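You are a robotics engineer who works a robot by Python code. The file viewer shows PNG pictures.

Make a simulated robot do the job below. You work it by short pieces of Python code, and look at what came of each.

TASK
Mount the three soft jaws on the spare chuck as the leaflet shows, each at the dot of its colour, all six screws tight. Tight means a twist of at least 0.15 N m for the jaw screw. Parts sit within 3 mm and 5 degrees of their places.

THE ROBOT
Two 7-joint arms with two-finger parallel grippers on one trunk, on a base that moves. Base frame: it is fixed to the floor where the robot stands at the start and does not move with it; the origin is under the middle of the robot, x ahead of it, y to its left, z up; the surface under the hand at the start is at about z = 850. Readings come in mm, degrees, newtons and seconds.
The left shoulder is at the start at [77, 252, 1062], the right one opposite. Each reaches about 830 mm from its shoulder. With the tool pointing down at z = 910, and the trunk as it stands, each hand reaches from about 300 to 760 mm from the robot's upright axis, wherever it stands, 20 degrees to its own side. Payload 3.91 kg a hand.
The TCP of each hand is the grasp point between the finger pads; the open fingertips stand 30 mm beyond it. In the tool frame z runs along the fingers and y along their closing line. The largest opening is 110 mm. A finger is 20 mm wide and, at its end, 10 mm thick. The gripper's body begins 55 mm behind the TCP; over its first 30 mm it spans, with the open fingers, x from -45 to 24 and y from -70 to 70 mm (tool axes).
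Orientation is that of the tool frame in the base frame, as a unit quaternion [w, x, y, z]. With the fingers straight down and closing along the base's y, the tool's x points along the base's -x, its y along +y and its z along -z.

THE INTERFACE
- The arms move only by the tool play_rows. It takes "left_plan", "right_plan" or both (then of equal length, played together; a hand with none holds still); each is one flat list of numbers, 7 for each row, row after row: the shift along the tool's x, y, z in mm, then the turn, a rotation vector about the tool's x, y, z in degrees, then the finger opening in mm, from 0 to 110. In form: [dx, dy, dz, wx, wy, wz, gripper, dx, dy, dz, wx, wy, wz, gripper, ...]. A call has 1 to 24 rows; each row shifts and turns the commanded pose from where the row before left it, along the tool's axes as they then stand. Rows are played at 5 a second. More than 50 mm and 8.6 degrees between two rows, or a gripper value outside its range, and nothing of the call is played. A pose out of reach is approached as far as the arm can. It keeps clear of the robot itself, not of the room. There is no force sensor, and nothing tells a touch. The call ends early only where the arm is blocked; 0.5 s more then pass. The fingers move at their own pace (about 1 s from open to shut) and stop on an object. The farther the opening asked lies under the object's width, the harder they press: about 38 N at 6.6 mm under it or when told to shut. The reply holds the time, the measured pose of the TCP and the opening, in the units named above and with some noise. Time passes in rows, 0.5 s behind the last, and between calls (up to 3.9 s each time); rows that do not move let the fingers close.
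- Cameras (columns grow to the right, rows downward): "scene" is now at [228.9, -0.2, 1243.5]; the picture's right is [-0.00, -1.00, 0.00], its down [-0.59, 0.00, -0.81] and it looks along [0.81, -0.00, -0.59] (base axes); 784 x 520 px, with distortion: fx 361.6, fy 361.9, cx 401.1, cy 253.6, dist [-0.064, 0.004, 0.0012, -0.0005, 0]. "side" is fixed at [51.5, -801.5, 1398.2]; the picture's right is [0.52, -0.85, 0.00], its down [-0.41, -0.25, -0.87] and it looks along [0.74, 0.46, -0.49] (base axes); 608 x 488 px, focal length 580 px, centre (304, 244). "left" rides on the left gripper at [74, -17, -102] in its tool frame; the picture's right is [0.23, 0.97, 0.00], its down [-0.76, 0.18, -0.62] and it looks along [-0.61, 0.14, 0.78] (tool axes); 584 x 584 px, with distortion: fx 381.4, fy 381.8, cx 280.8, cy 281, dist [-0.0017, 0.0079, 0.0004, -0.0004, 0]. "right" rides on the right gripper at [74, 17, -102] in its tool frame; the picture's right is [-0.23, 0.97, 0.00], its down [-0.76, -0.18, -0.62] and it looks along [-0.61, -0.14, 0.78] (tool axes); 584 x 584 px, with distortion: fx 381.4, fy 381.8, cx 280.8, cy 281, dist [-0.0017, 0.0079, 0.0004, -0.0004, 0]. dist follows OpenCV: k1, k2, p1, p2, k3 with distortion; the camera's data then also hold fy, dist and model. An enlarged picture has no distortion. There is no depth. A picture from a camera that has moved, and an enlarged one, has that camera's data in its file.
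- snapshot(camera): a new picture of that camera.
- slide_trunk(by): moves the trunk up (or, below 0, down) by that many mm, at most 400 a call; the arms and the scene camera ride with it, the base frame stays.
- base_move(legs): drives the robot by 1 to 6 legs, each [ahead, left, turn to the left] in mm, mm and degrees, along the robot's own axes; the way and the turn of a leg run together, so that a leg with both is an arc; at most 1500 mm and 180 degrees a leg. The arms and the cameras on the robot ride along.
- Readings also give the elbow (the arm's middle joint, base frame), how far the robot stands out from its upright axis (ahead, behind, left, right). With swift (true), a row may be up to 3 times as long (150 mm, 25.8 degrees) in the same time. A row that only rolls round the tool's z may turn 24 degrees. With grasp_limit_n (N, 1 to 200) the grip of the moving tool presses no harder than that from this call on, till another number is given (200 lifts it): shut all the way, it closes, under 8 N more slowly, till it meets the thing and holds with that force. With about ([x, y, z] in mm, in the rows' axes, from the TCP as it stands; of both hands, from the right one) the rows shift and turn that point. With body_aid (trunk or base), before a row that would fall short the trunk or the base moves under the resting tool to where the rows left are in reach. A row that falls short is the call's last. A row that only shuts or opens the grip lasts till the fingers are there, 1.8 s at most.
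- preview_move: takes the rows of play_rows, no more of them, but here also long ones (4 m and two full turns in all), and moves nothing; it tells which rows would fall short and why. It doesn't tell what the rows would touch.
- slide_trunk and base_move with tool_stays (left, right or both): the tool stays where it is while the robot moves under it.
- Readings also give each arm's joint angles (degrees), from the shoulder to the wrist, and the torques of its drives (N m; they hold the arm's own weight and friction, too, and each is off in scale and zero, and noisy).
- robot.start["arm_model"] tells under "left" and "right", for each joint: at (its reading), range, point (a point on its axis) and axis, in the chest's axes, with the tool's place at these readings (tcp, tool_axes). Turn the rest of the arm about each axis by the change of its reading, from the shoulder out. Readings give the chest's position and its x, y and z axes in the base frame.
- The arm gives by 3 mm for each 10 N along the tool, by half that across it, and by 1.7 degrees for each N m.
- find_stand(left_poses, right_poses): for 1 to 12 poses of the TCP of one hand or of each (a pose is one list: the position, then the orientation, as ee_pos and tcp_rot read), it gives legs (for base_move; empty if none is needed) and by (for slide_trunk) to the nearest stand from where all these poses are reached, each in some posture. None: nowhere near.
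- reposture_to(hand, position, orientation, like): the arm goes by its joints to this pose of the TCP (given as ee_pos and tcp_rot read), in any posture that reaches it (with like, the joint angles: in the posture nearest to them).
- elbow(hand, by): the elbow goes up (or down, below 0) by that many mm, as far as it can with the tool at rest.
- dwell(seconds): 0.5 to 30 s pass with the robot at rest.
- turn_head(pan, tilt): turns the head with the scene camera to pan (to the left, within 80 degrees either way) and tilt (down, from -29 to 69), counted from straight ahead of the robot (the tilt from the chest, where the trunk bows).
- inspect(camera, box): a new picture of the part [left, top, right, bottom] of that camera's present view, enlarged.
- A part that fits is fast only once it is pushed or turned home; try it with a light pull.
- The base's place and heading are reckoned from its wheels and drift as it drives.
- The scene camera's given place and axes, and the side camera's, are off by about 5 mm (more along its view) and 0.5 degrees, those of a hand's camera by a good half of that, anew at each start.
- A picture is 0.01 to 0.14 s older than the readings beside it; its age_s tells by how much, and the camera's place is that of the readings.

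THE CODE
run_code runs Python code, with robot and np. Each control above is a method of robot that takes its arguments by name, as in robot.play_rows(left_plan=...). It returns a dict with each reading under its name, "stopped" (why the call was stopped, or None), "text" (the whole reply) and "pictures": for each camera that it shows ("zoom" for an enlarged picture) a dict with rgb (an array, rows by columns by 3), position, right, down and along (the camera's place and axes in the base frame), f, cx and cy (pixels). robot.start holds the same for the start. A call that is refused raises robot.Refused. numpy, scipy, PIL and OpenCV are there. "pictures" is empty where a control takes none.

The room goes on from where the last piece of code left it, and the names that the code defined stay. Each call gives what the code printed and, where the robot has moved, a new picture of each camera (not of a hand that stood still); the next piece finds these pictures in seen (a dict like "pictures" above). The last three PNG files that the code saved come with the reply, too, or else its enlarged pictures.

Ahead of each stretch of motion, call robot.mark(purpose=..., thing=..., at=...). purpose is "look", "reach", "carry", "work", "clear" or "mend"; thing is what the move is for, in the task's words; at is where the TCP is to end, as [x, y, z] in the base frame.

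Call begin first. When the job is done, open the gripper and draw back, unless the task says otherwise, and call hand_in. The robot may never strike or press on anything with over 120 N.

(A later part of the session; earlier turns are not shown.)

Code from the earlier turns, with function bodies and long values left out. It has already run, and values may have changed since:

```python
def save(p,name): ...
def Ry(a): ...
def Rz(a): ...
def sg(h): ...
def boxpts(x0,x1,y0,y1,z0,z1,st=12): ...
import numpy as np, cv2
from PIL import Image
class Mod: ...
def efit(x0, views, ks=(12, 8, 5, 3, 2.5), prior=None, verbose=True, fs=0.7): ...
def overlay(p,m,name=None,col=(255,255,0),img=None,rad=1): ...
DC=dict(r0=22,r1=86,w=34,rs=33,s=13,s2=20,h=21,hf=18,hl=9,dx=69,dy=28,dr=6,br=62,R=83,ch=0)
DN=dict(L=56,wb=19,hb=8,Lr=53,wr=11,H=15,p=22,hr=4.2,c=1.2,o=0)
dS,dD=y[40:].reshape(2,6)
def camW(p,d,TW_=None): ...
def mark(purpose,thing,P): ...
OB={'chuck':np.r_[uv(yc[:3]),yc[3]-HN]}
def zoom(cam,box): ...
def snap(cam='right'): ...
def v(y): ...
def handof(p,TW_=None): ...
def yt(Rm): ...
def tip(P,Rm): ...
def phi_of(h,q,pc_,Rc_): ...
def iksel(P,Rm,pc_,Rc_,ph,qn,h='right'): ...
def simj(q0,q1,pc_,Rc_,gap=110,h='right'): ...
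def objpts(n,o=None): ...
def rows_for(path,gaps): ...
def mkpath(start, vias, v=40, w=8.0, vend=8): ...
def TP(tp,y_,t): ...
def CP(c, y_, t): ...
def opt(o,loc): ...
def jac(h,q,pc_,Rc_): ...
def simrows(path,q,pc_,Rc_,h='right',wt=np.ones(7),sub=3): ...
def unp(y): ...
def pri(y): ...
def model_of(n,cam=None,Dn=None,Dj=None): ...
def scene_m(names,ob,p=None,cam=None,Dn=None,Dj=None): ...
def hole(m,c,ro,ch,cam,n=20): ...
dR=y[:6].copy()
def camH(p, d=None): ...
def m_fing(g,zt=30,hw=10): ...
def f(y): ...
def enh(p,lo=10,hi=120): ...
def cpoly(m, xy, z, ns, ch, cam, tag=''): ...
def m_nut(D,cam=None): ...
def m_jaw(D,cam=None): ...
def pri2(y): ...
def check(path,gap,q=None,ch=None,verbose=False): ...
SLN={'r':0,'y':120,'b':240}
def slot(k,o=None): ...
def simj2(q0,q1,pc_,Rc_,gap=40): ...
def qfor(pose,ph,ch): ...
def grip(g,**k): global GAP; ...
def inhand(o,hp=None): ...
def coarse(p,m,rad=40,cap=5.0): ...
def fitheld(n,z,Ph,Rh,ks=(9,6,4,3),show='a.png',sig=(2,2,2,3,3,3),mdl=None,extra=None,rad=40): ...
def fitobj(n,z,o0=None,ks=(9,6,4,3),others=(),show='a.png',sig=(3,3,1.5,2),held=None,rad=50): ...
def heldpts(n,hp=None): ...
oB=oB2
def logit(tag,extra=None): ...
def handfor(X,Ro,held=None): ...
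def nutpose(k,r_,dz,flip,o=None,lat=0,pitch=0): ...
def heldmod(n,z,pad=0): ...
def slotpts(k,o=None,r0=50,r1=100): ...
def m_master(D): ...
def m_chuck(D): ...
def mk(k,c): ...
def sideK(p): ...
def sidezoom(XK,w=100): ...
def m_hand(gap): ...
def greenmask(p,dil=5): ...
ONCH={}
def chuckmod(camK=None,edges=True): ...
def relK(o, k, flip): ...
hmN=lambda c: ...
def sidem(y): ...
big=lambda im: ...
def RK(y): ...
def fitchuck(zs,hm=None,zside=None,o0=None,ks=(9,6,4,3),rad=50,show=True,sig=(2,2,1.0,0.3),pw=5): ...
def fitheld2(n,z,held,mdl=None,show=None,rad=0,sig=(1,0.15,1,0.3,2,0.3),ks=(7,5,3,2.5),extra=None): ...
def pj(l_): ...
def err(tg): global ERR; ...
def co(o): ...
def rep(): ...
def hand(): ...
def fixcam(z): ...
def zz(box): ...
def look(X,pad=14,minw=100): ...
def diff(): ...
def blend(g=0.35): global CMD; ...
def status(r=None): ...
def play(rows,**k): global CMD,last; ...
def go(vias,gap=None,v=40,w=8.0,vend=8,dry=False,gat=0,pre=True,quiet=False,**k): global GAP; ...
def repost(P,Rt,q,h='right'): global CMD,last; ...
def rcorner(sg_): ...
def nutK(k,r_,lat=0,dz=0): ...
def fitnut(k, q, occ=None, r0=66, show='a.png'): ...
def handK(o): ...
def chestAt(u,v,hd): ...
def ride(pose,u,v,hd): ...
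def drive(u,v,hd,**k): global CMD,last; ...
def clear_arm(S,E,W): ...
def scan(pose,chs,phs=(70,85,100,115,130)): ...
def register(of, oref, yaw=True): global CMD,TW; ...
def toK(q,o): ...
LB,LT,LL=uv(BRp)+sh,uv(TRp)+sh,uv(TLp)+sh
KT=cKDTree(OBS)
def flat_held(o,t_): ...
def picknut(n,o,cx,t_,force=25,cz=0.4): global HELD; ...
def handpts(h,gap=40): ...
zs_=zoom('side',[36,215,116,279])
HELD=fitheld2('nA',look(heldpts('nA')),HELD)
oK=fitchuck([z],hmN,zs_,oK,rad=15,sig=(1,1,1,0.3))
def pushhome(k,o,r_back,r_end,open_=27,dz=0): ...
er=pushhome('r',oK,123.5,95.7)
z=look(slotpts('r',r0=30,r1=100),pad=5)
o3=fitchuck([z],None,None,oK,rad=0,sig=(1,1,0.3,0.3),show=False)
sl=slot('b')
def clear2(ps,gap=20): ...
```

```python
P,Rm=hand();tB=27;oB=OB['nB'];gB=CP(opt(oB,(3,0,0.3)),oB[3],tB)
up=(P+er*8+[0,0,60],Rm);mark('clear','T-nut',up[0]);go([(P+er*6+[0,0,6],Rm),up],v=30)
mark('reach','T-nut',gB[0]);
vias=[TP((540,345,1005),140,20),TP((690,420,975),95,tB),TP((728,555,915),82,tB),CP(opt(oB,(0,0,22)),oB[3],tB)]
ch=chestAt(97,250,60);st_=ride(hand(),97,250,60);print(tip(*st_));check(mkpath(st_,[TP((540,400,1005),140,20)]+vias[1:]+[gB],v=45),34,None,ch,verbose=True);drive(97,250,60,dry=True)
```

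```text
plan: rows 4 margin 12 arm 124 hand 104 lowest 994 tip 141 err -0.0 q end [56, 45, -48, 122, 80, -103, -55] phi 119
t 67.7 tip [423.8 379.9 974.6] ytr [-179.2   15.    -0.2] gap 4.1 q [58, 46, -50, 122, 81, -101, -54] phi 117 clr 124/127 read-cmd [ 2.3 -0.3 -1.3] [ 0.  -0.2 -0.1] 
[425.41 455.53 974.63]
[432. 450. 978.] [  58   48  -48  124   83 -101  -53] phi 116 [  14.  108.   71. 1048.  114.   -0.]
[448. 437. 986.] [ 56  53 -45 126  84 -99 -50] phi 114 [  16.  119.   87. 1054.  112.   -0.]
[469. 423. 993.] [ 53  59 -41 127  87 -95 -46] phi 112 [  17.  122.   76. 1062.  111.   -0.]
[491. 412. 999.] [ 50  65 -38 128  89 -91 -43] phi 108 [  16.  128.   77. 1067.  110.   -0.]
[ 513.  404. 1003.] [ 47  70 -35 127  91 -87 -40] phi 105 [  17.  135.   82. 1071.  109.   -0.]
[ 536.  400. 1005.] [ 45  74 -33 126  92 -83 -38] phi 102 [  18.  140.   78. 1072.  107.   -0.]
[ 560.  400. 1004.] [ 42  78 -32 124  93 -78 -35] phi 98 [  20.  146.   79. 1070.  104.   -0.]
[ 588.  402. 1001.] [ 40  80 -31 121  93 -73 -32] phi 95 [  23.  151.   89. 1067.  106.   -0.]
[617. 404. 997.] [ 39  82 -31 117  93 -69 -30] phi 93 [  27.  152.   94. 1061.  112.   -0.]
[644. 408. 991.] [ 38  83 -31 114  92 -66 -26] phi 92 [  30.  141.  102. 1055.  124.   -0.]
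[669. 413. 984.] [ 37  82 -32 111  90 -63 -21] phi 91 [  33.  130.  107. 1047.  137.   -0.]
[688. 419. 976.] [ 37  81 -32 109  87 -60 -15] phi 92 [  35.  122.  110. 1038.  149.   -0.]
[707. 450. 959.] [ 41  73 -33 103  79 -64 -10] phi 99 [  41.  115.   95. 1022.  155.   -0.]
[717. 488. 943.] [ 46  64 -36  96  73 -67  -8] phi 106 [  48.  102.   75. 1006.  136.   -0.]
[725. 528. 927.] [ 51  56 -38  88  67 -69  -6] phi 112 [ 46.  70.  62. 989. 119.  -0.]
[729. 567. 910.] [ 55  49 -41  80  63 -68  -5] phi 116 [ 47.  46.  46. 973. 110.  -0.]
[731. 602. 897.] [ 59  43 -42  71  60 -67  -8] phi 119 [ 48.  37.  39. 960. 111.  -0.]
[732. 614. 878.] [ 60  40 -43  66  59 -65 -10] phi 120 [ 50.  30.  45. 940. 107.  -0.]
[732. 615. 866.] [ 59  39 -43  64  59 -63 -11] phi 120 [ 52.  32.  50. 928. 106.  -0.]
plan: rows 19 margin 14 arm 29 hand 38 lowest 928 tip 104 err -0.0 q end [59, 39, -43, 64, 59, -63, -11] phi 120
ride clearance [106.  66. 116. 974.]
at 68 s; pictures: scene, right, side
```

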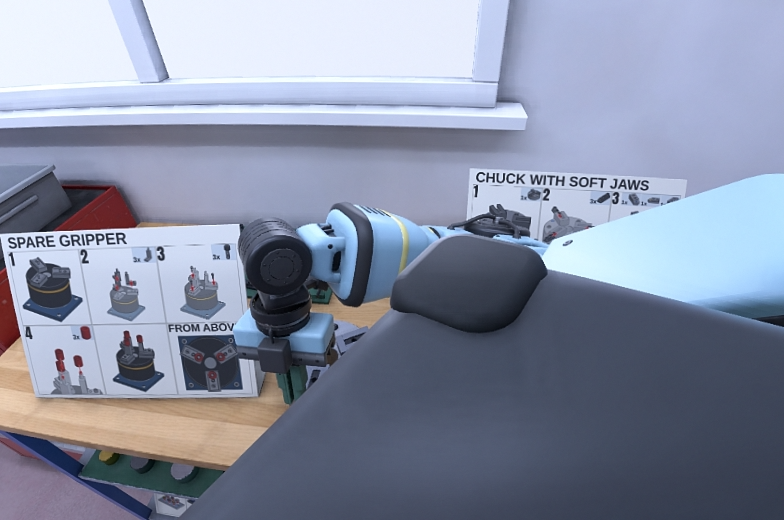

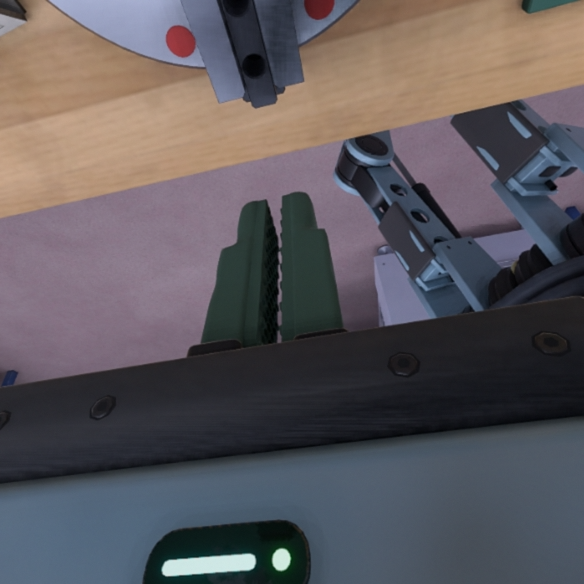

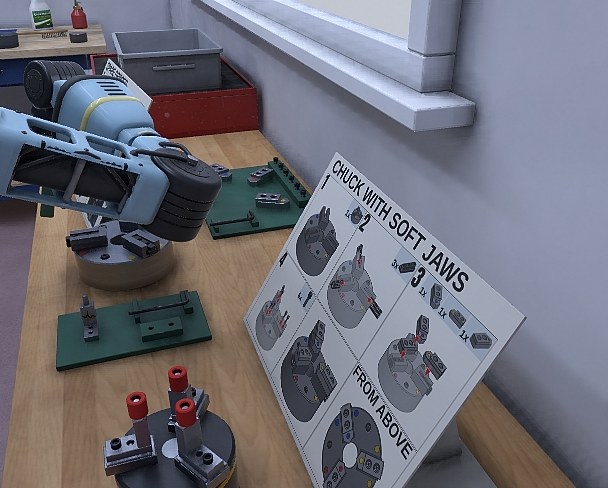

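```python
go([TP((550,380,995),135,20),TP((705,420,960),90,tB)],v=45,vend=15,gap=34)
drive(97,250,60)
go([TP((730,575,905),82,tB),CP(opt(oB,(0,0,22)),oB[3],tB)],v=35)
z=look(objpts('nB'),pad=25);oB=fitobj('nB',z,show='b.png',rad=80,sig=(6,6,1.5,2))
```

```text
plan: rows 13 margin 14 arm 101 hand 95 lowest 1022 tip 123 err -0.0 q end [46, 62, -33, 97, 72, -72, -9] phi 110
t 70.6 tip [705.2 418.9 959.7] ytr [89.9 27.1 -0. ] gap 34.4 q [45, 62, -32, 97, 72, -71, -8] phi 110 clr 100/120 read-cmd [ 0.3 -2.2 -0.7] [ 0.1 -0.  -0.2] 
ride clearance [100.  63. 131. 959.]
base [ 98.65 245.95] 60.6 None
t 72.3 tip [705.7 494.3 959.8] ytr [89.9 27.1 -0. ] gap 34.4 q [45, 62, -32, 98, 72, -71, -8] phi 110 clr 94/60 read-cmd [-1.3 -0.2  0.3] [ 0.1 -0.  -0.1] 
plan: rows 6 margin 43 arm 29 hand 40 lowest 949 tip 109 err -0.0 q end [58, 39, -40, 66, 58, -67, -10] phi 123
t 74.0 tip [730.9 611.7 888. ] ytr [81.4 27.   0.1] gap 34.4 q [58, 38, -40, 67, 57, -67, -9] phi 124 clr 24/40 read-cmd [-1.5  0.2  0.7] [ 0.   0.1 -0.1] 
n [171] rms 0.37
nB [731.7  602.16 859.86  81.9 ] shift [ 1.29 -0.67 -1.17  0.5 ] sd [0.02 0.04 0.05 0.03]
at 74 s; pictures: scene, right, left, side, b.png
```

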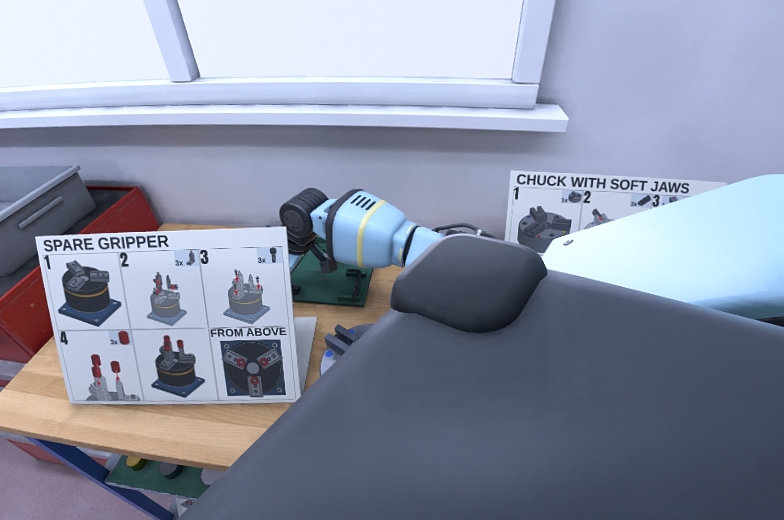

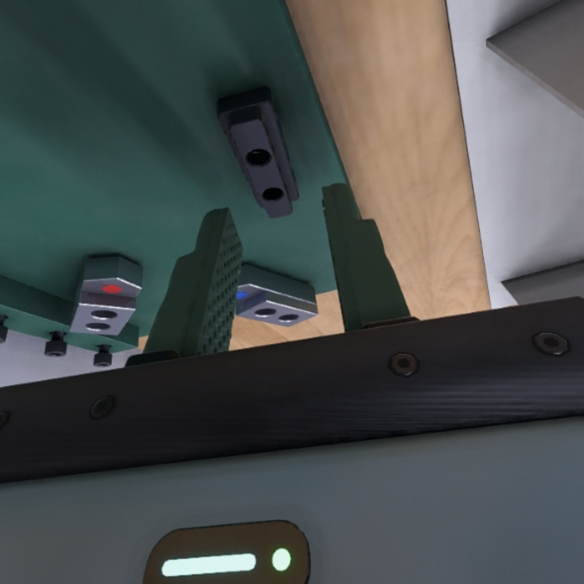

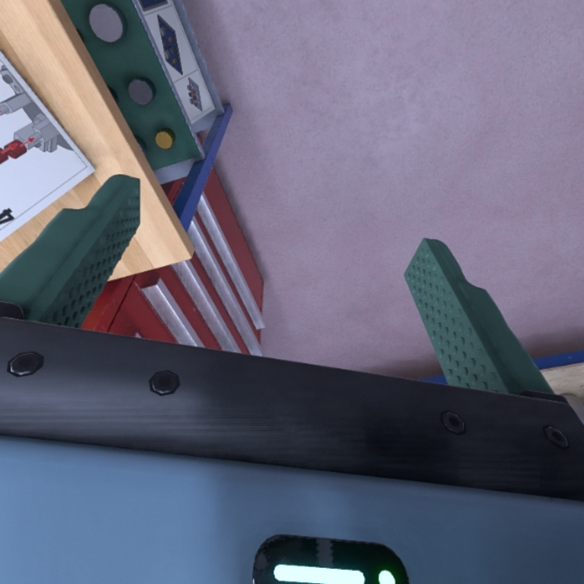

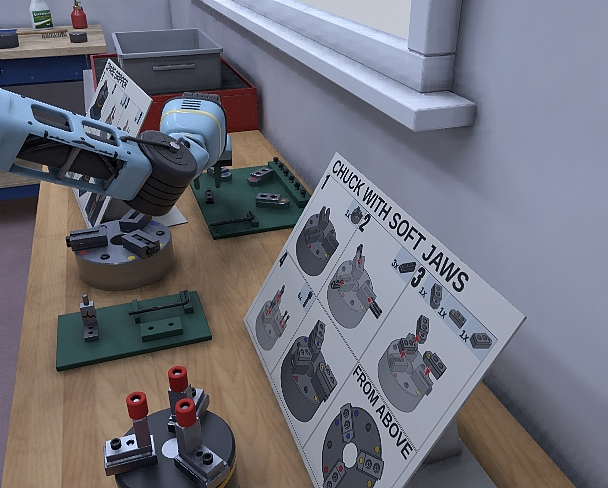

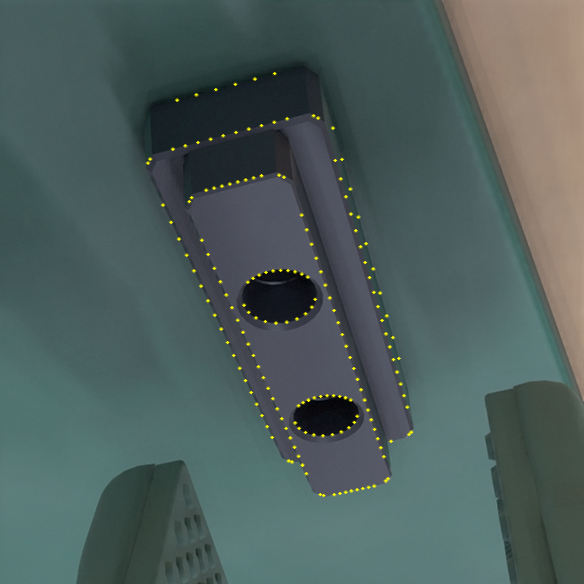

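```python
oB=picknut('nB',oB,1.5,tB,force=22,cz=-0.1)
mark('carry','T-nut',nutpose('b',94,0.9,0)[0])
P,Rm=hand();go([(P+[0,0,8],Rm)],v=5,vend=2,pre=False)
HELD=fitheld2('nB',look(heldpts('nB')),HELD,show='a.png',rad=20,sig=(2,0.15,2,0.3,8,0.3))
```

```text
n [176] rms 0.44
nB [730.   602.87 859.7   81.93] shift [-1.69  0.71 -0.17  0.03] sd [0.01 0.04 0.03 0.03]
corner in nut [ 1.03 -1.78  0.07]
gap 18.4
n [149] rms 0.51
held shift [ 0.15 -0.09 -0.36 -0.09  0.46  0.05] at [11.1  -0.09 29.23]
t 77.4 tip [733.2 612.5 872.3] ytr [81.9 27.   0. ] gap 18.3 q [57, 38, -39, 64, 57, -65, -12] phi 124 clr 30/49 read-cmd [-0.7  0.2  0.1] [ 0.2 -0.2 -0.1] 
n [147] rms 0.42
held shift [-0.   -0.01 -0.   -0.03  0.01  0.06] at [11.1  -0.1  29.23]
at 77 s; pictures: scene, right, side, a.png
```

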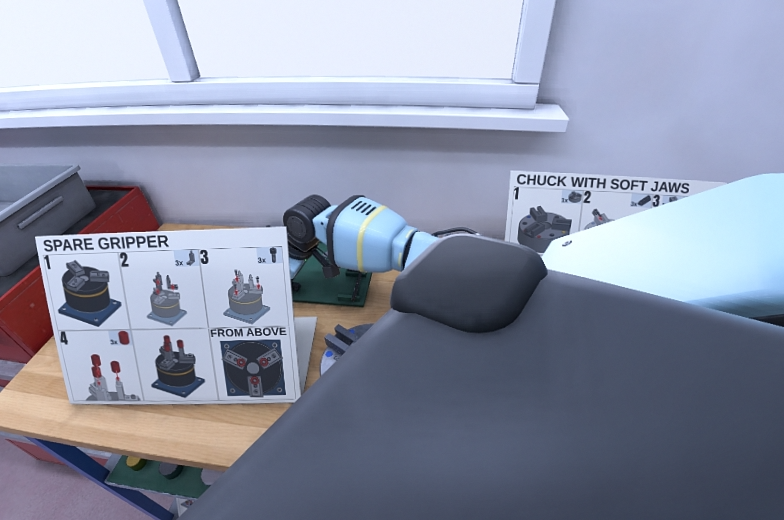

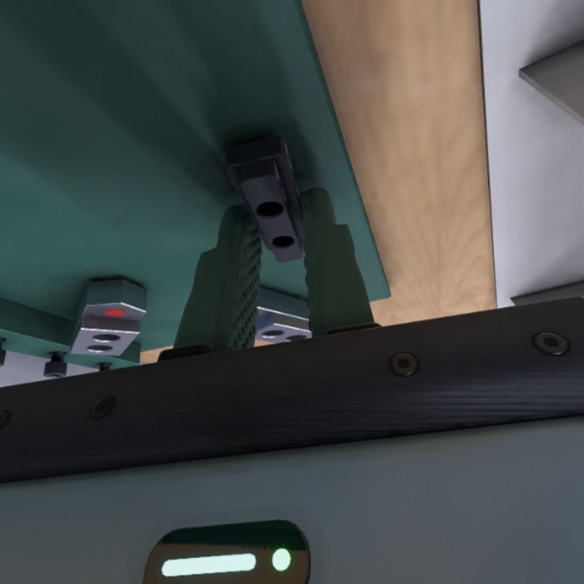

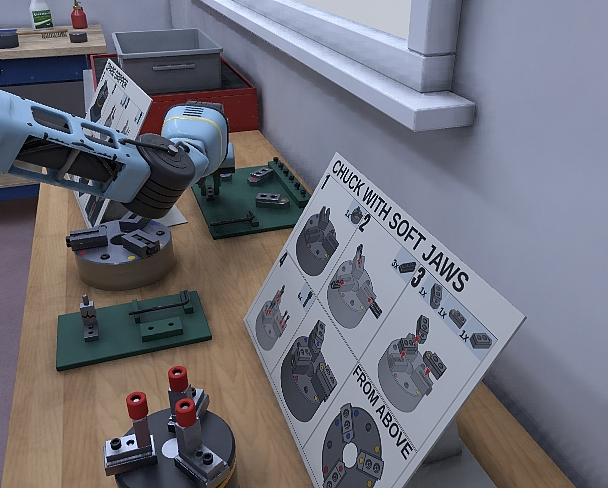

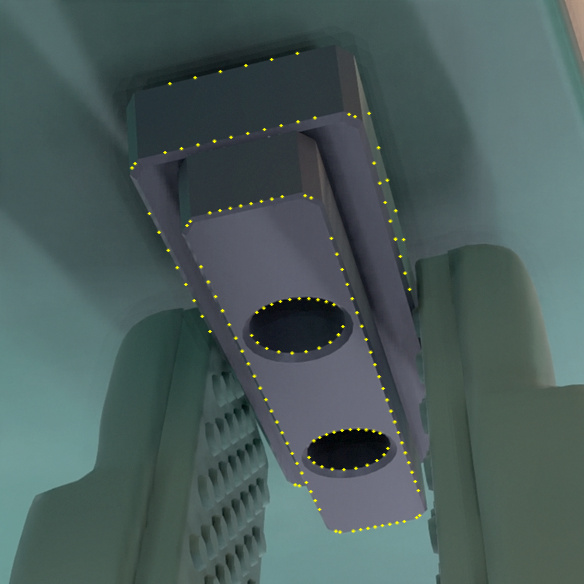

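```python
tg=nutpose('b',86+28+6,6,0,lat=-32)
go([TP((731,590,910),80,tB),TP((700,510,930),70,tB),tg],v=35,vend=5)
z=look(slotpts('b',r0=26,r1=90),pad=5)
oK=fitchuck([z],hmN,None,rad=70,sig=(6,6,1,1.0),ks=(14,9,6,4,3));relK(oK,'b',0)
save(zoom('side',[110,120,210,260]),'b.png');save(zoom('scene',[255,215,400,370]),'c.png')
```

```text
plan: rows 9 margin 26 arm 33 hand 14 lowest 944 tip 88 err -0.0 q end [34, 59, -33, 118, 44, -77, 42] phi 111
t 79.7 tip [629.4 478.5 920.6] ytr [60.6 27.5 -0.2] gap 18.3 q [35, 59, -34, 118, 44, -77, 42] phi 111 clr 76/14 read-cmd [ 0.2  0.4 -1.1] [ 0.1 -0.1 -0. ] 
n [154] rms 0.57
chuck [537.27 377.16 928.51 180.7    0.     0.01] shift [-0.23 -3.34  0.01  0.14  0.    0.01] sd [0.05 0.07 0.06 0.05 0.02 0.02]
part in slot frame r 123.25 lat -30.86 z -12.39 roll,pitch,yaw [-0.01 -0.07 -0.14]
at 80 s; pictures: scene, right, side, a.png, b.png, c.png
```

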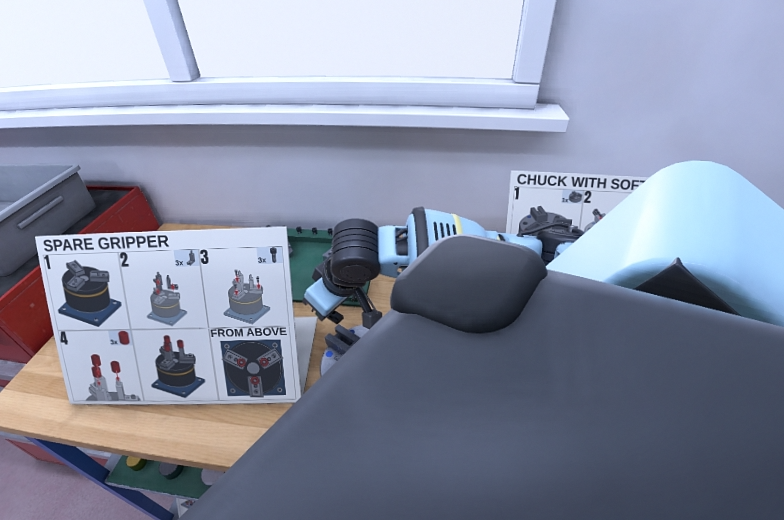

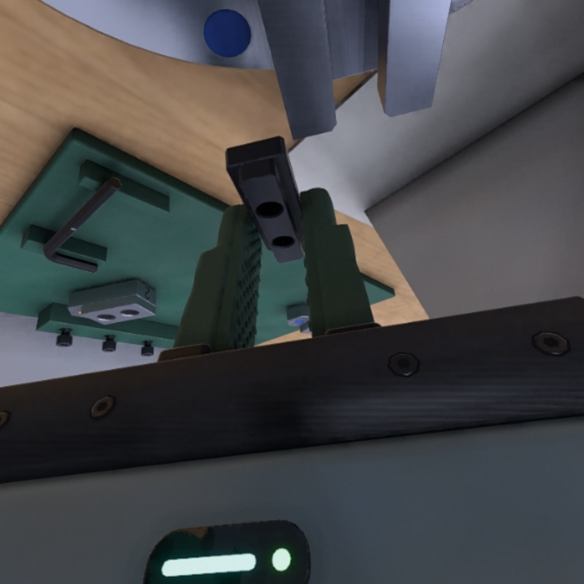

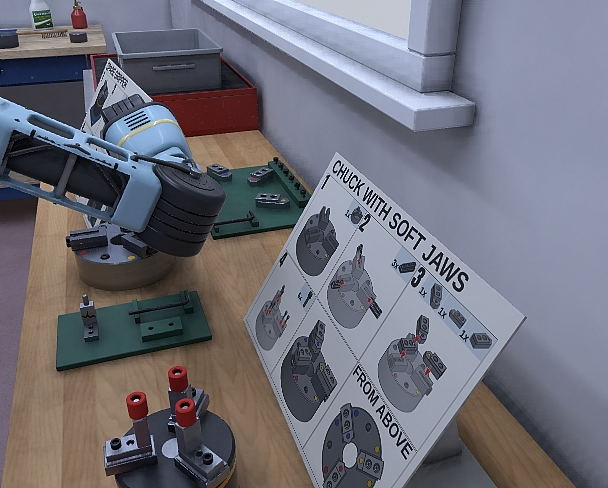

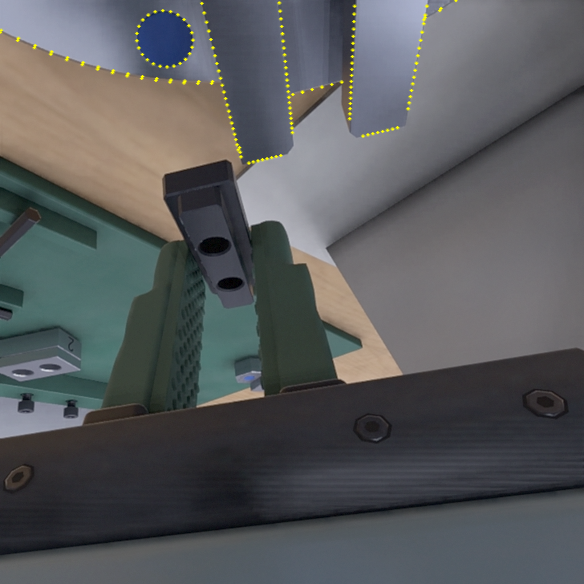

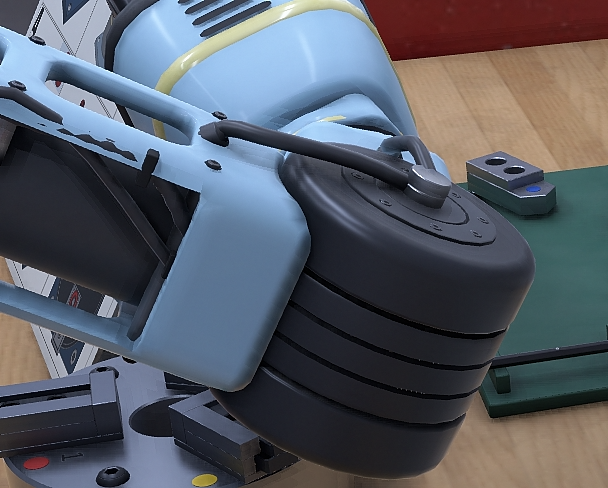

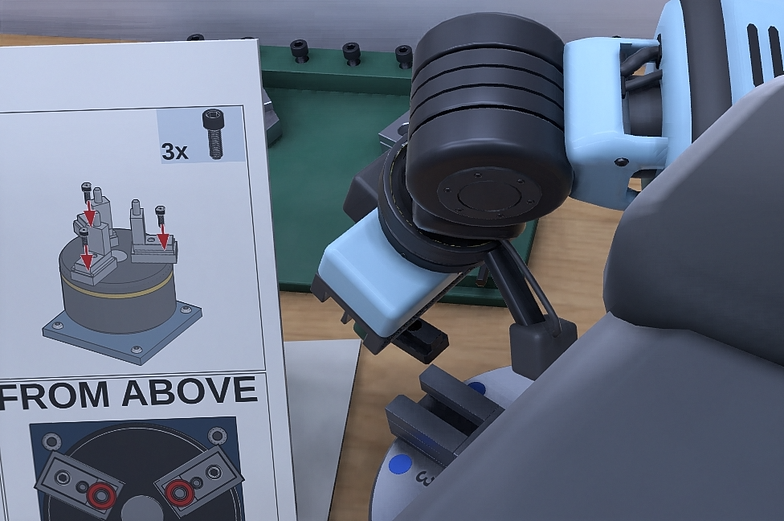

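```python
register(oK,OB['chuck']);oK=OB['chuck'].copy()
def scenecam(zh,o,d0=None,occ=None,rad=40,mask=None):
    # place the head camera by the chuck
    q0=camW(zh,dS);m=Mod().add(chuckmod(),o[:3],Rz(o[3]))
    if occ is not None: m.add(occ,edges=False)
    def v(y): q=dict(q0);q['position']=q0['position']+y;return q,m
    if mask: v.mask=mask
    y0=-coarse(q0,m,rad)[0] if rad else np.zeros(3);y,sd=efit(y0,[v],ks=(8,5,3,2.5),prior=lambda y:y/1.0);print('head shift',y);return v(y)[0]
zh=zoom('scene',[275,235,395,375]);P,Rm=hand();occ=Mod().add(m_hand(18.3),P,Rm,edges=False)
cb=Mod();cb.box(55,100,-8,42,-135,-88);occ.add(cb,P,Rm,edges=False)
qh=scenecam(zh,oK,occ=occ,rad=0,mask=lambda u_:u_[:,0]+0.85*u_[:,1]<860)
m=Mod().add(chuckmod(),oK[:3],Rz(oK[3]));m.seg(LB,LT,150);mm=Mod()
for a,b in (((-22,58,-55),(22,58,-55)),((-22,58,-55),(-22,58,-100)),((22,58,-55),(22,58,-100)),((-22,58,-100),(22,58,-100)),((-45,18,-55),(-45,18,-90)),((-45,18,-90),(-22,18,-90))): mm.seg(a,b,20)
m.add(mm,P,Rm).add(m_nut(DN),P+Rm@HELD[0],Rm@HELD[1]);Image.fromarray(big(overlay(qh,m,rad=0.7))).save('a.png')
for rr in (116,117.5): print([(l_,clear2(nutpose('b',rr,0.9,0,oK,lat=l_))) for l_ in (-30,-20,-10,0)])
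```

```text
TW [-4.44 -0.81  0.28]
n [246] rms 0.35
head shift [ 2.03 -3.35 -0.22]
[(-30, (np.float64(17.0), [-23.0, 58.0, -55.0], 45)), (-20, (np.float64(13.8), [-23.0, 58.0, -55.0], 40)), (-10, (np.float64(13.7), [-23.0, 50.0, -55.0], 35)), (0, (np.float64(11.6), [-45.0, 18.0, -62.0], 32))]
[(-30, (np.float64(15.8), [-23.0, 58.0, -55.0], 44)), (-20, (np.float64(12.4), [-23.0, 58.0, -55.0], 39)), (-10, (np.float64(12.4), [-23.0, 50.0, -55.0], 34)), (0, (np.float64(11.1), [-45.0, 18.0, -62.0], 30))]
at 80 s; pictures: a.png
```

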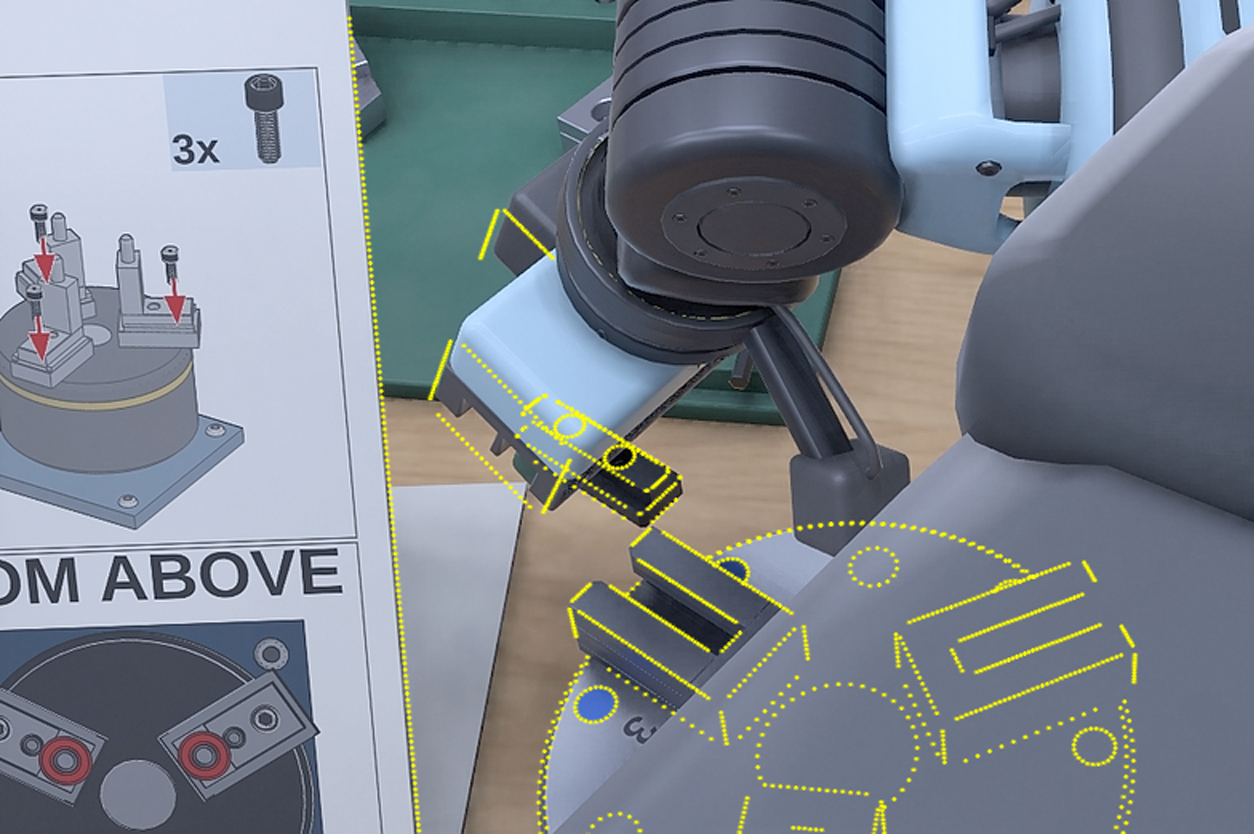

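```python
go([nutpose('b',118,1.5,0,oK,lat=-22),nutpose('b',117,0.9,0,oK)],v=12,vend=3,pre=False)
def fuse(z,zh,o0,hm,mask=None,rad=12):
    # hand view of the chuck + head view of chuck and held part
    P,Rm=hand();occ=Mod().add(m_hand(z['gap']),P,Rm,edges=False);cb=Mod();cb.box(55,100,-8,42,-135,-88);cb.box(-46,-22,-19,19,-91,-54);cb.cyl((0,0),48,-240,-100);occ.add(cb,P,Rm,edges=False)
    o1=fitchuck([z],hm,None,o0,rad=rad,sig=(1,1,1,0.3),show=False)
    Po,Ro=P+Rm@HELD[0],Rm@HELD[1];oc2=Mod().add(occ,edges=False).add(hm(None),Po,Ro,edges=False)
    qh=scenecam(zh,o1,occ=oc2,rad=25,mask=mask);mK=chuckmod(edges=False)
    def v(y): return qh,Mod().add(hm((qh['position']-Po)@Ro),Po+y,Ro).add(occ,edges=False).add(mK,o1[:3],Rz(o1[3]),edges=False)
    v.mask=greenmask(zh,3);y,sd=efit(np.zeros(3),[v],ks=(6,4,3),prior=lambda y:y/1.0)
    e1=Po-camW(z,dR,z['TW'])['position'];e1/=np.linalg.norm(e1);e2=Po-qh['position'];e2/=np.linalg.norm(e2);M=np.eye(3)-np.outer(e2,e2)
    a=(M@e1)@(M@y)/((M@e1)@(M@e1));print('head view offset',M@y,'along the hand ray',a*e1,'left',M@(y-a*e1))
    im=overlay(*v(y),img=enh(qh,5,200),rad=0.8);Image.fromarray(im).save('a.png');return o1,a*e1
z=look(slotpts('b',r0=40,r1=100),pad=5);HELD=fitheld2('nB',look(heldpts('nB')),HELD);zh=zoom('scene',[295,295,375,365])
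oK,dd=fuse(z,zh,oK,hmN,mask=lambda u_:u_[:,0]+0.85*u_[:,1]<980);relK(oK,'b',0);save(zoom('scene',[275,235,395,375]),'b.png')
```

```text
t 81.1 tip [599.9 491.3 916. ] ytr [60.6 27.5 -0.2] gap 18.3 q [36, 55, -36, 120, 40, -81, 45] phi 114 clr 73/11 read-cmd [-0.2  0.2 -0.4] [ 0.1 -0.  -0.2] 
n [136] rms 0.44
held shift [-0.1  -0.01  0.14 -0.03 -0.04  0.03] at [11.   -0.11 29.36]
n [233] rms 0.57
chuck [537.75 380.35 929.14 180.65   0.    -0.  ] shift [ 0.25 -0.15  0.64  0.09  0.   -0.  ] sd [0.04 0.03 0.04 0.02 0.02 0.02]
n [141] rms 0.44
head shift [ 2.48 -3.27 -0.08]
n [60] rms 0.53
head view offset [ 0.19 -0.47 -0.04] along the hand ray [-0.65 -0.82  0.79] left [ 0.13 -0.01  0.09]
part in slot frame r 117.15 lat 0.09 z -17.62 roll,pitch,yaw [ 0.04 -0.04 -0.1 ]
at 81 s; pictures: scene, right, side, a.png, b.png
```

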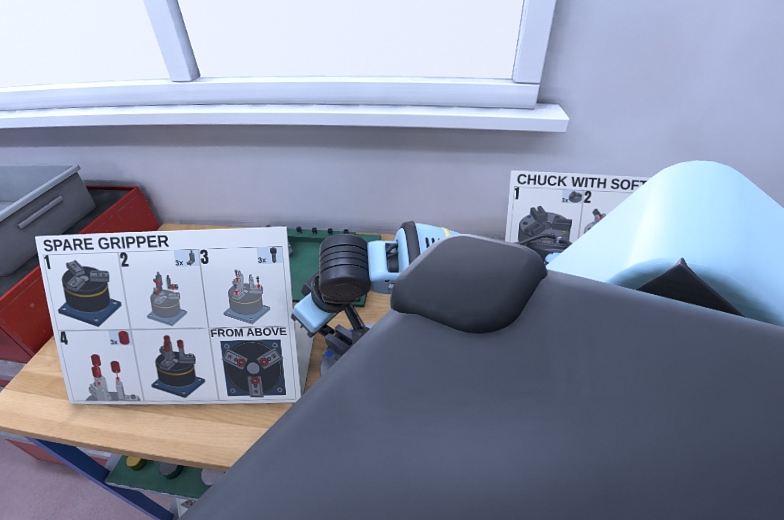

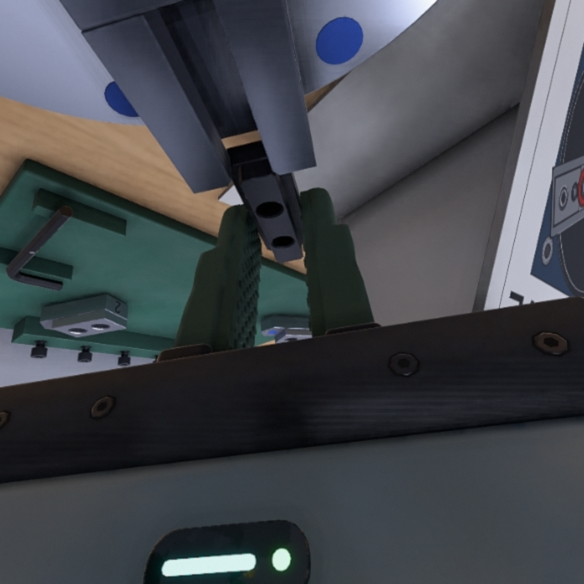

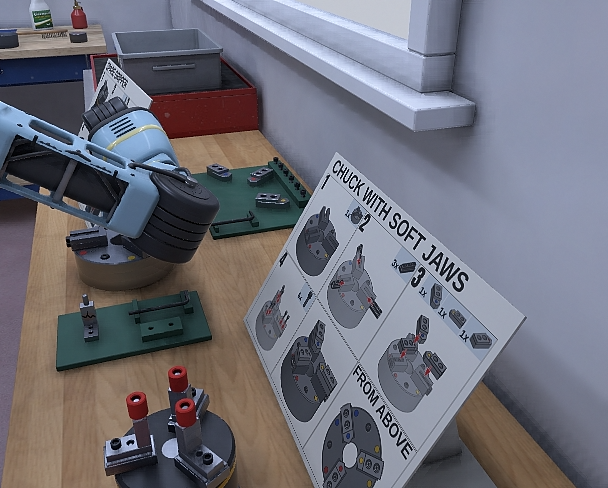

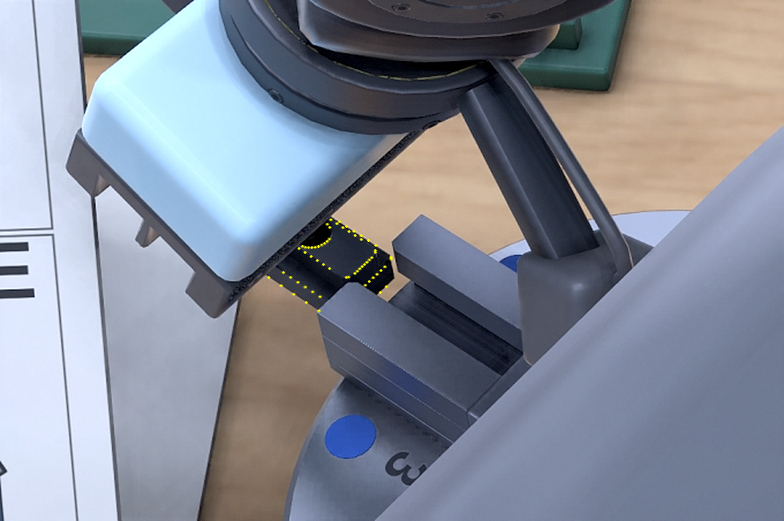

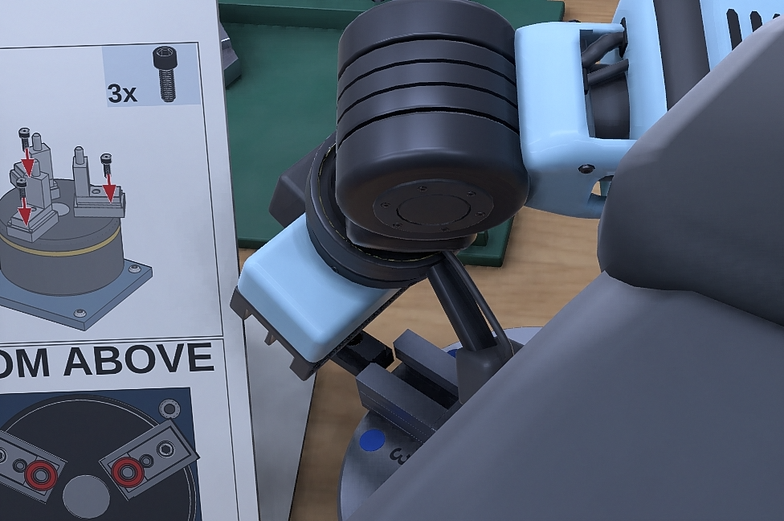

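```python
oK[:3]-=dd;relK(oK,'b',0)
go([nutpose('b',114.5,0.85,0,oK),nutpose('b',108,0.85,0,oK),nutpose('b',95.3,0.7,0,oK)],v=5,vend=1.5,pre=False)
z=look(slotpts('b',r0=40,r1=100),pad=5);HELD=fitheld2('nB',look(heldpts('nB')),HELD,sig=(2,0.15,2,0.3,8,0.3))
o2=fitchuck([z],hmN,None,oK+np.r_[dd,0],rad=12,sig=(1,1,1,0.3));o2[:3]-=dd;relK(o2,'b',0);save(zoom('scene',[295,295,375,365]),'b.png')
sl=slot('b',o2)
for t in (30,33,36): print(t,[clear2(CP(opt(sl,(rr,0,-12.3)),sl[3],t)) for rr in (126,130)])
```

```text
part in slot frame r 116.13 lat 0.25 z -16.83 roll,pitch,yaw [ 0.04 -0.04 -0.1 ]
t 82.5 tip [589.9 473.1 915.8] ytr [60.7 27.4 -0.2] gap 18.3 q [32, 57, -35, 124, 39, -80, 48] phi 112 clr 93/23 read-cmd [-1.5  0.9 -1.1] [ 0.1 -0.1 -0.2] 
n [124] rms 0.39
held shift [ 0.04 -0.01 -0.06 -0.01  0.01 -0.02] at [11.05 -0.12 29.3 ]
n [247] rms 0.55
chuck [537.76 380.23 928.86 180.8   -0.09   0.03] shift [ 0.01 -0.12 -0.29  0.15 -0.09  0.03] sd [0.03 0.02 0.04 0.02 0.02 0.02]
part in slot frame r 95.33 lat -0.20 z -16.78 roll,pitch,yaw [-0.    0.01 -0.13]
30 [(np.float64(9.1), [-45.0, 18.0, -62.0], 29), (np.float64(7.0), [-23.0, 33.0, -55.0], 25)]
33 [(np.float64(11.4), [-45.0, 18.0, -55.0], 34), (np.float64(9.7), [-45.0, 18.0, -62.0], 31)]
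36 [(np.float64(13.4), [-45.0, 18.0, -55.0], 40), (np.float64(11.7), [-45.0, 18.0, -55.0], 36)]
at 83 s; pictures: scene, right, side, a.png, b.png
```

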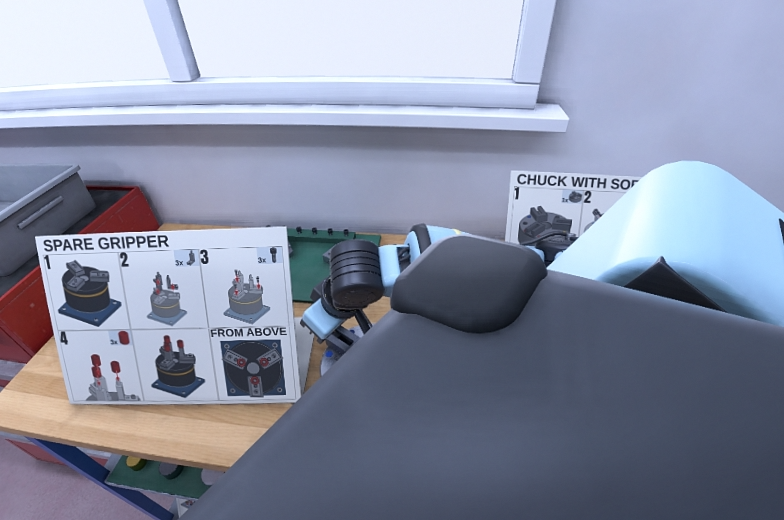

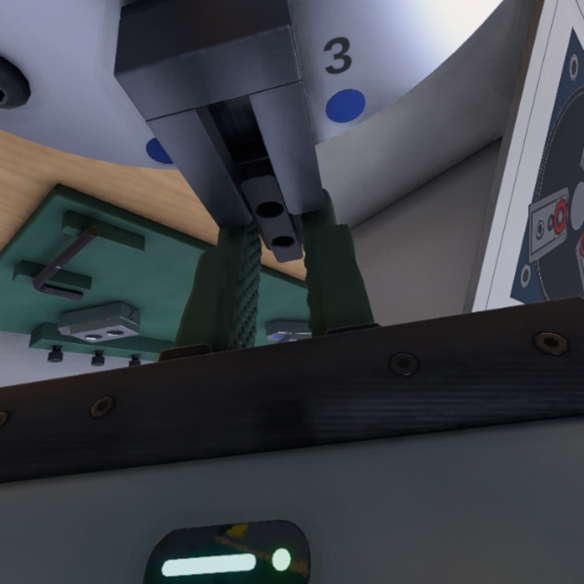

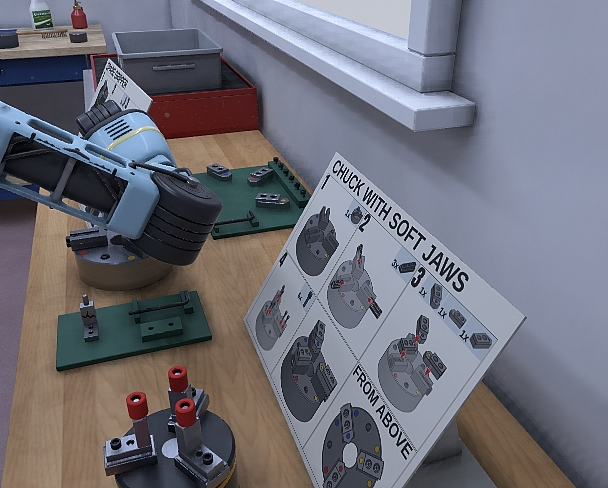

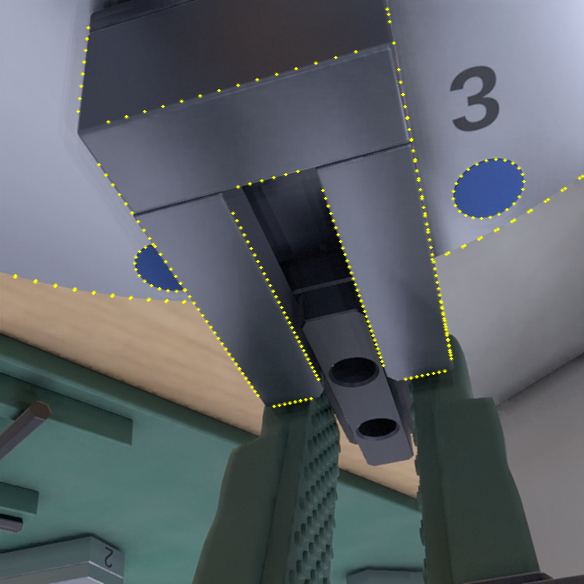

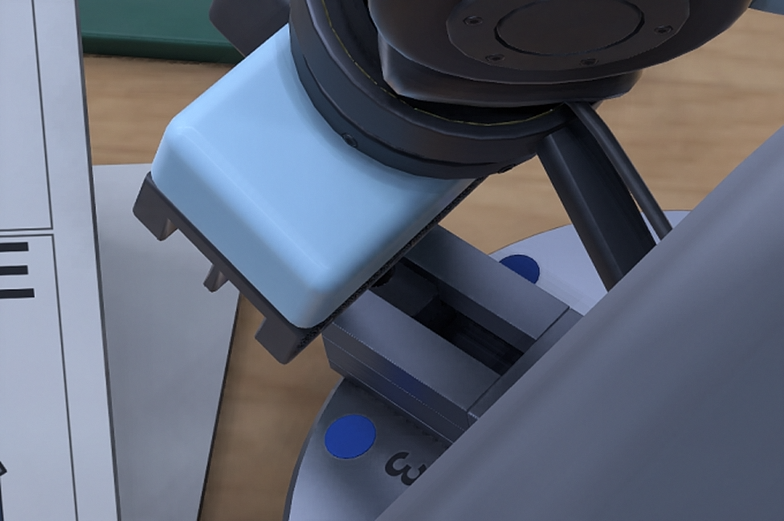

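```python
oK=o2;sl=slot('b',oK);zf=-DC['hf']
mark('work','T-nut',CP(opt(sl,(95.7,0,zf+8.5)),sl[3],33)[0])
grip(27);go([CP(opt(sl,(129.5,0,zf+5)),sl[3],33)],v=15,vend=4)
z=look(slotpts('b',r0=60,r1=130),pad=5);q=toK(camW(z,dR,z['TW']),oK+np.r_[dd,0])
base=chuckmod();base.P=[];base.T=[];base.tag=[];base.add(handK(oK+np.r_[dd,0]),edges=False)
def v(y):
    Ro=Rz(240)@Ry(y[2]);Po=Rz(240)@[y[0],0,zf+y[1]];return q,Mod().add(m_nut(DN,(q['position']-Po)@Ro),Po,Ro).add(base,edges=False)
y,sd=efit([96,-0.9,5],[v],ks=(12,8,5,3),prior=lambda y:(y-[96,-0.9,5])/[2,0.5,2]);print(y);overlay(*v(y),'a.png',img=enh(z,5,170))
Ro=Ry(y[2]);print('rear top edge',np.array([y[0],0,y[1]])+Ro@[27.8,0,13.8]);save(zoom('scene',[275,235,395,375]),'b.png')
```

```text
gap 27.2
plan: rows 4 margin 20 arm 80 hand 9 lowest 969 tip 62 err -0.0 q end [33, 56, -35, 121, 36, -76, 46] phi 113
t 84.5 tip [605.7 501.4 920.7] ytr [60.8 33.   0. ] gap 27.2 q [33, 55, -35, 121, 35, -76, 46] phi 114 clr 78/9 read-cmd [-1.2  2.1 -1.6] [ 0.2 -0.3 -0.3] 
n [137] rms 0.91
[93.01  2.32  3.83]
rear top edge [121.67   0.    14.24]
at 85 s; pictures: scene, right, side, a.png, b.png
```

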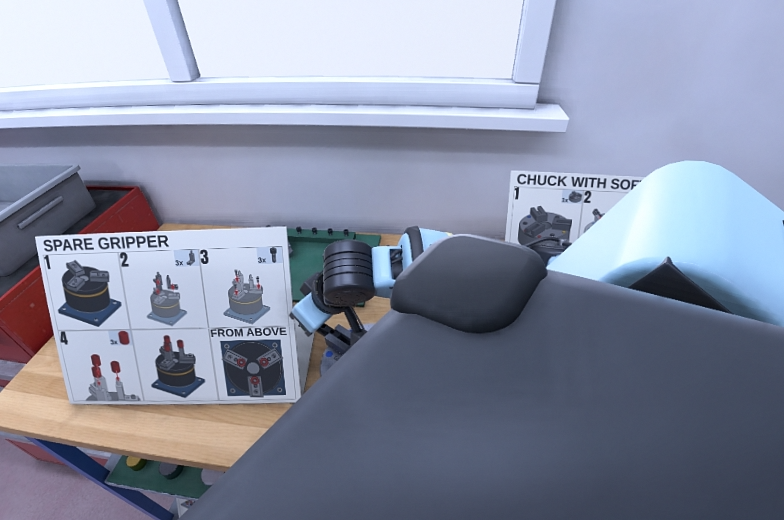

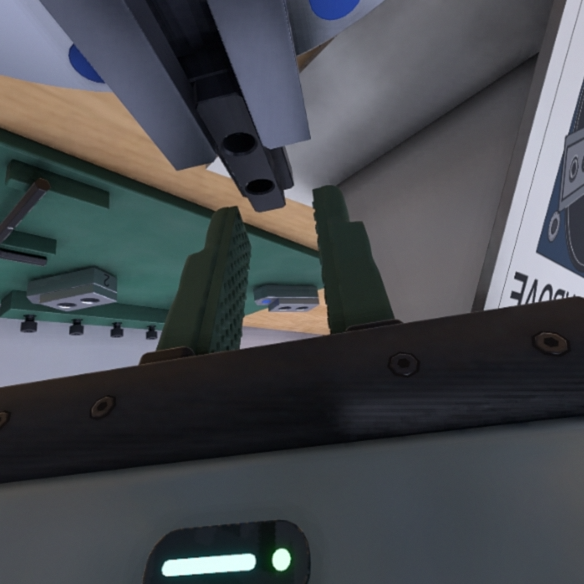

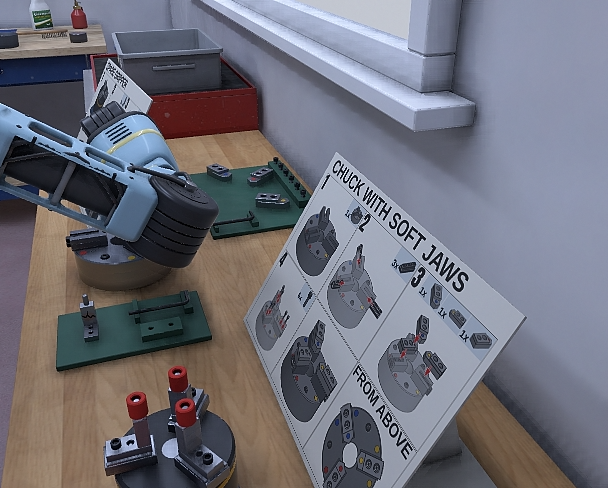

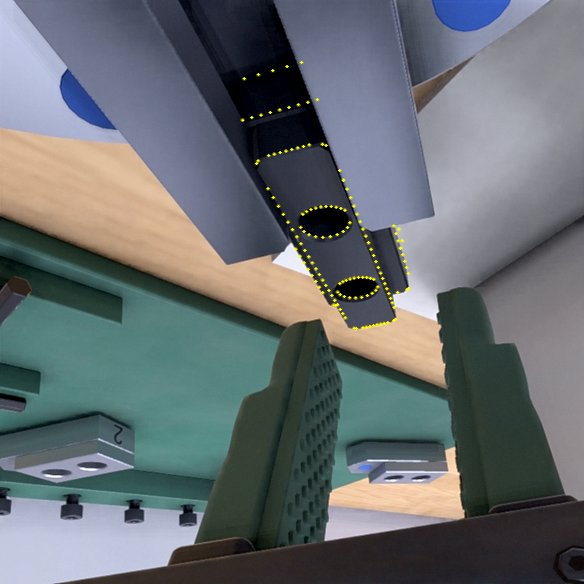

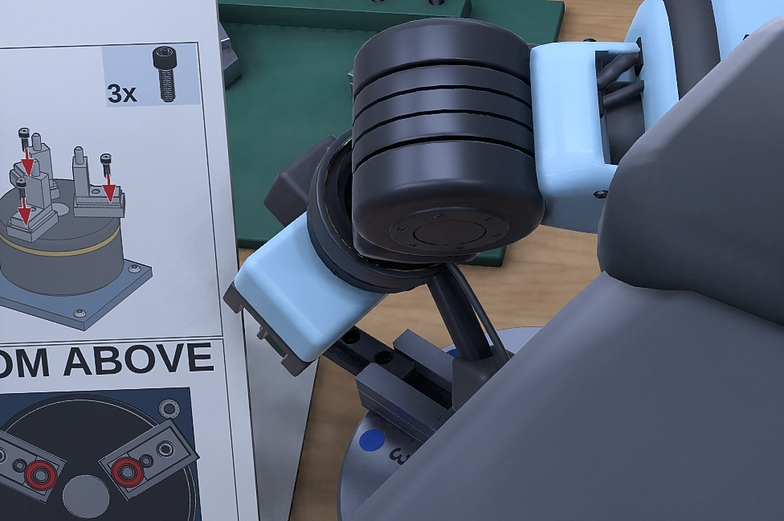

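```python
grip(3)
go([CP(opt(sl,(125,0,zf+5.3)),sl[3],33),CP(opt(sl,(114,0,zf+8.3)),sl[3],33)],v=5,vend=3,pre=False)
z=look(slotpts('b',r0=40,r1=120),pad=5);o3=fitchuck([z],None,None,oK+np.r_[dd,0],rad=12,sig=(1,1,0.5,0.3),show=False)
yn=fitnut('b',toK(camW(z,dR,z['TW']),o3),handK(o3),r0=83)
```

```text
gap 6.8
t 86.8 tip [598.1 487.9 924. ] ytr [60.8 33.   0. ] gap 2.3 q [31, 57, -35, 124, 34, -76, 48] phi 112 clr 94/17 read-cmd [-1.4  0.9 -1.1] [ 0.2 -0.2 -0.4] 
n [243] rms 0.70
chuck [538.38 379.69 929.2  180.86   0.02   0.  ] shift [ 0.62 -0.54  0.34  0.06  0.02  0.  ] sd [0.05 0.04 0.05 0.03 0.02 0.02]
n [119] rms 0.67
nut b [83.19 -0.34 -0.01] [0.04 0.03 0.03]
at 87 s; pictures: scene, right, side, a.png
```

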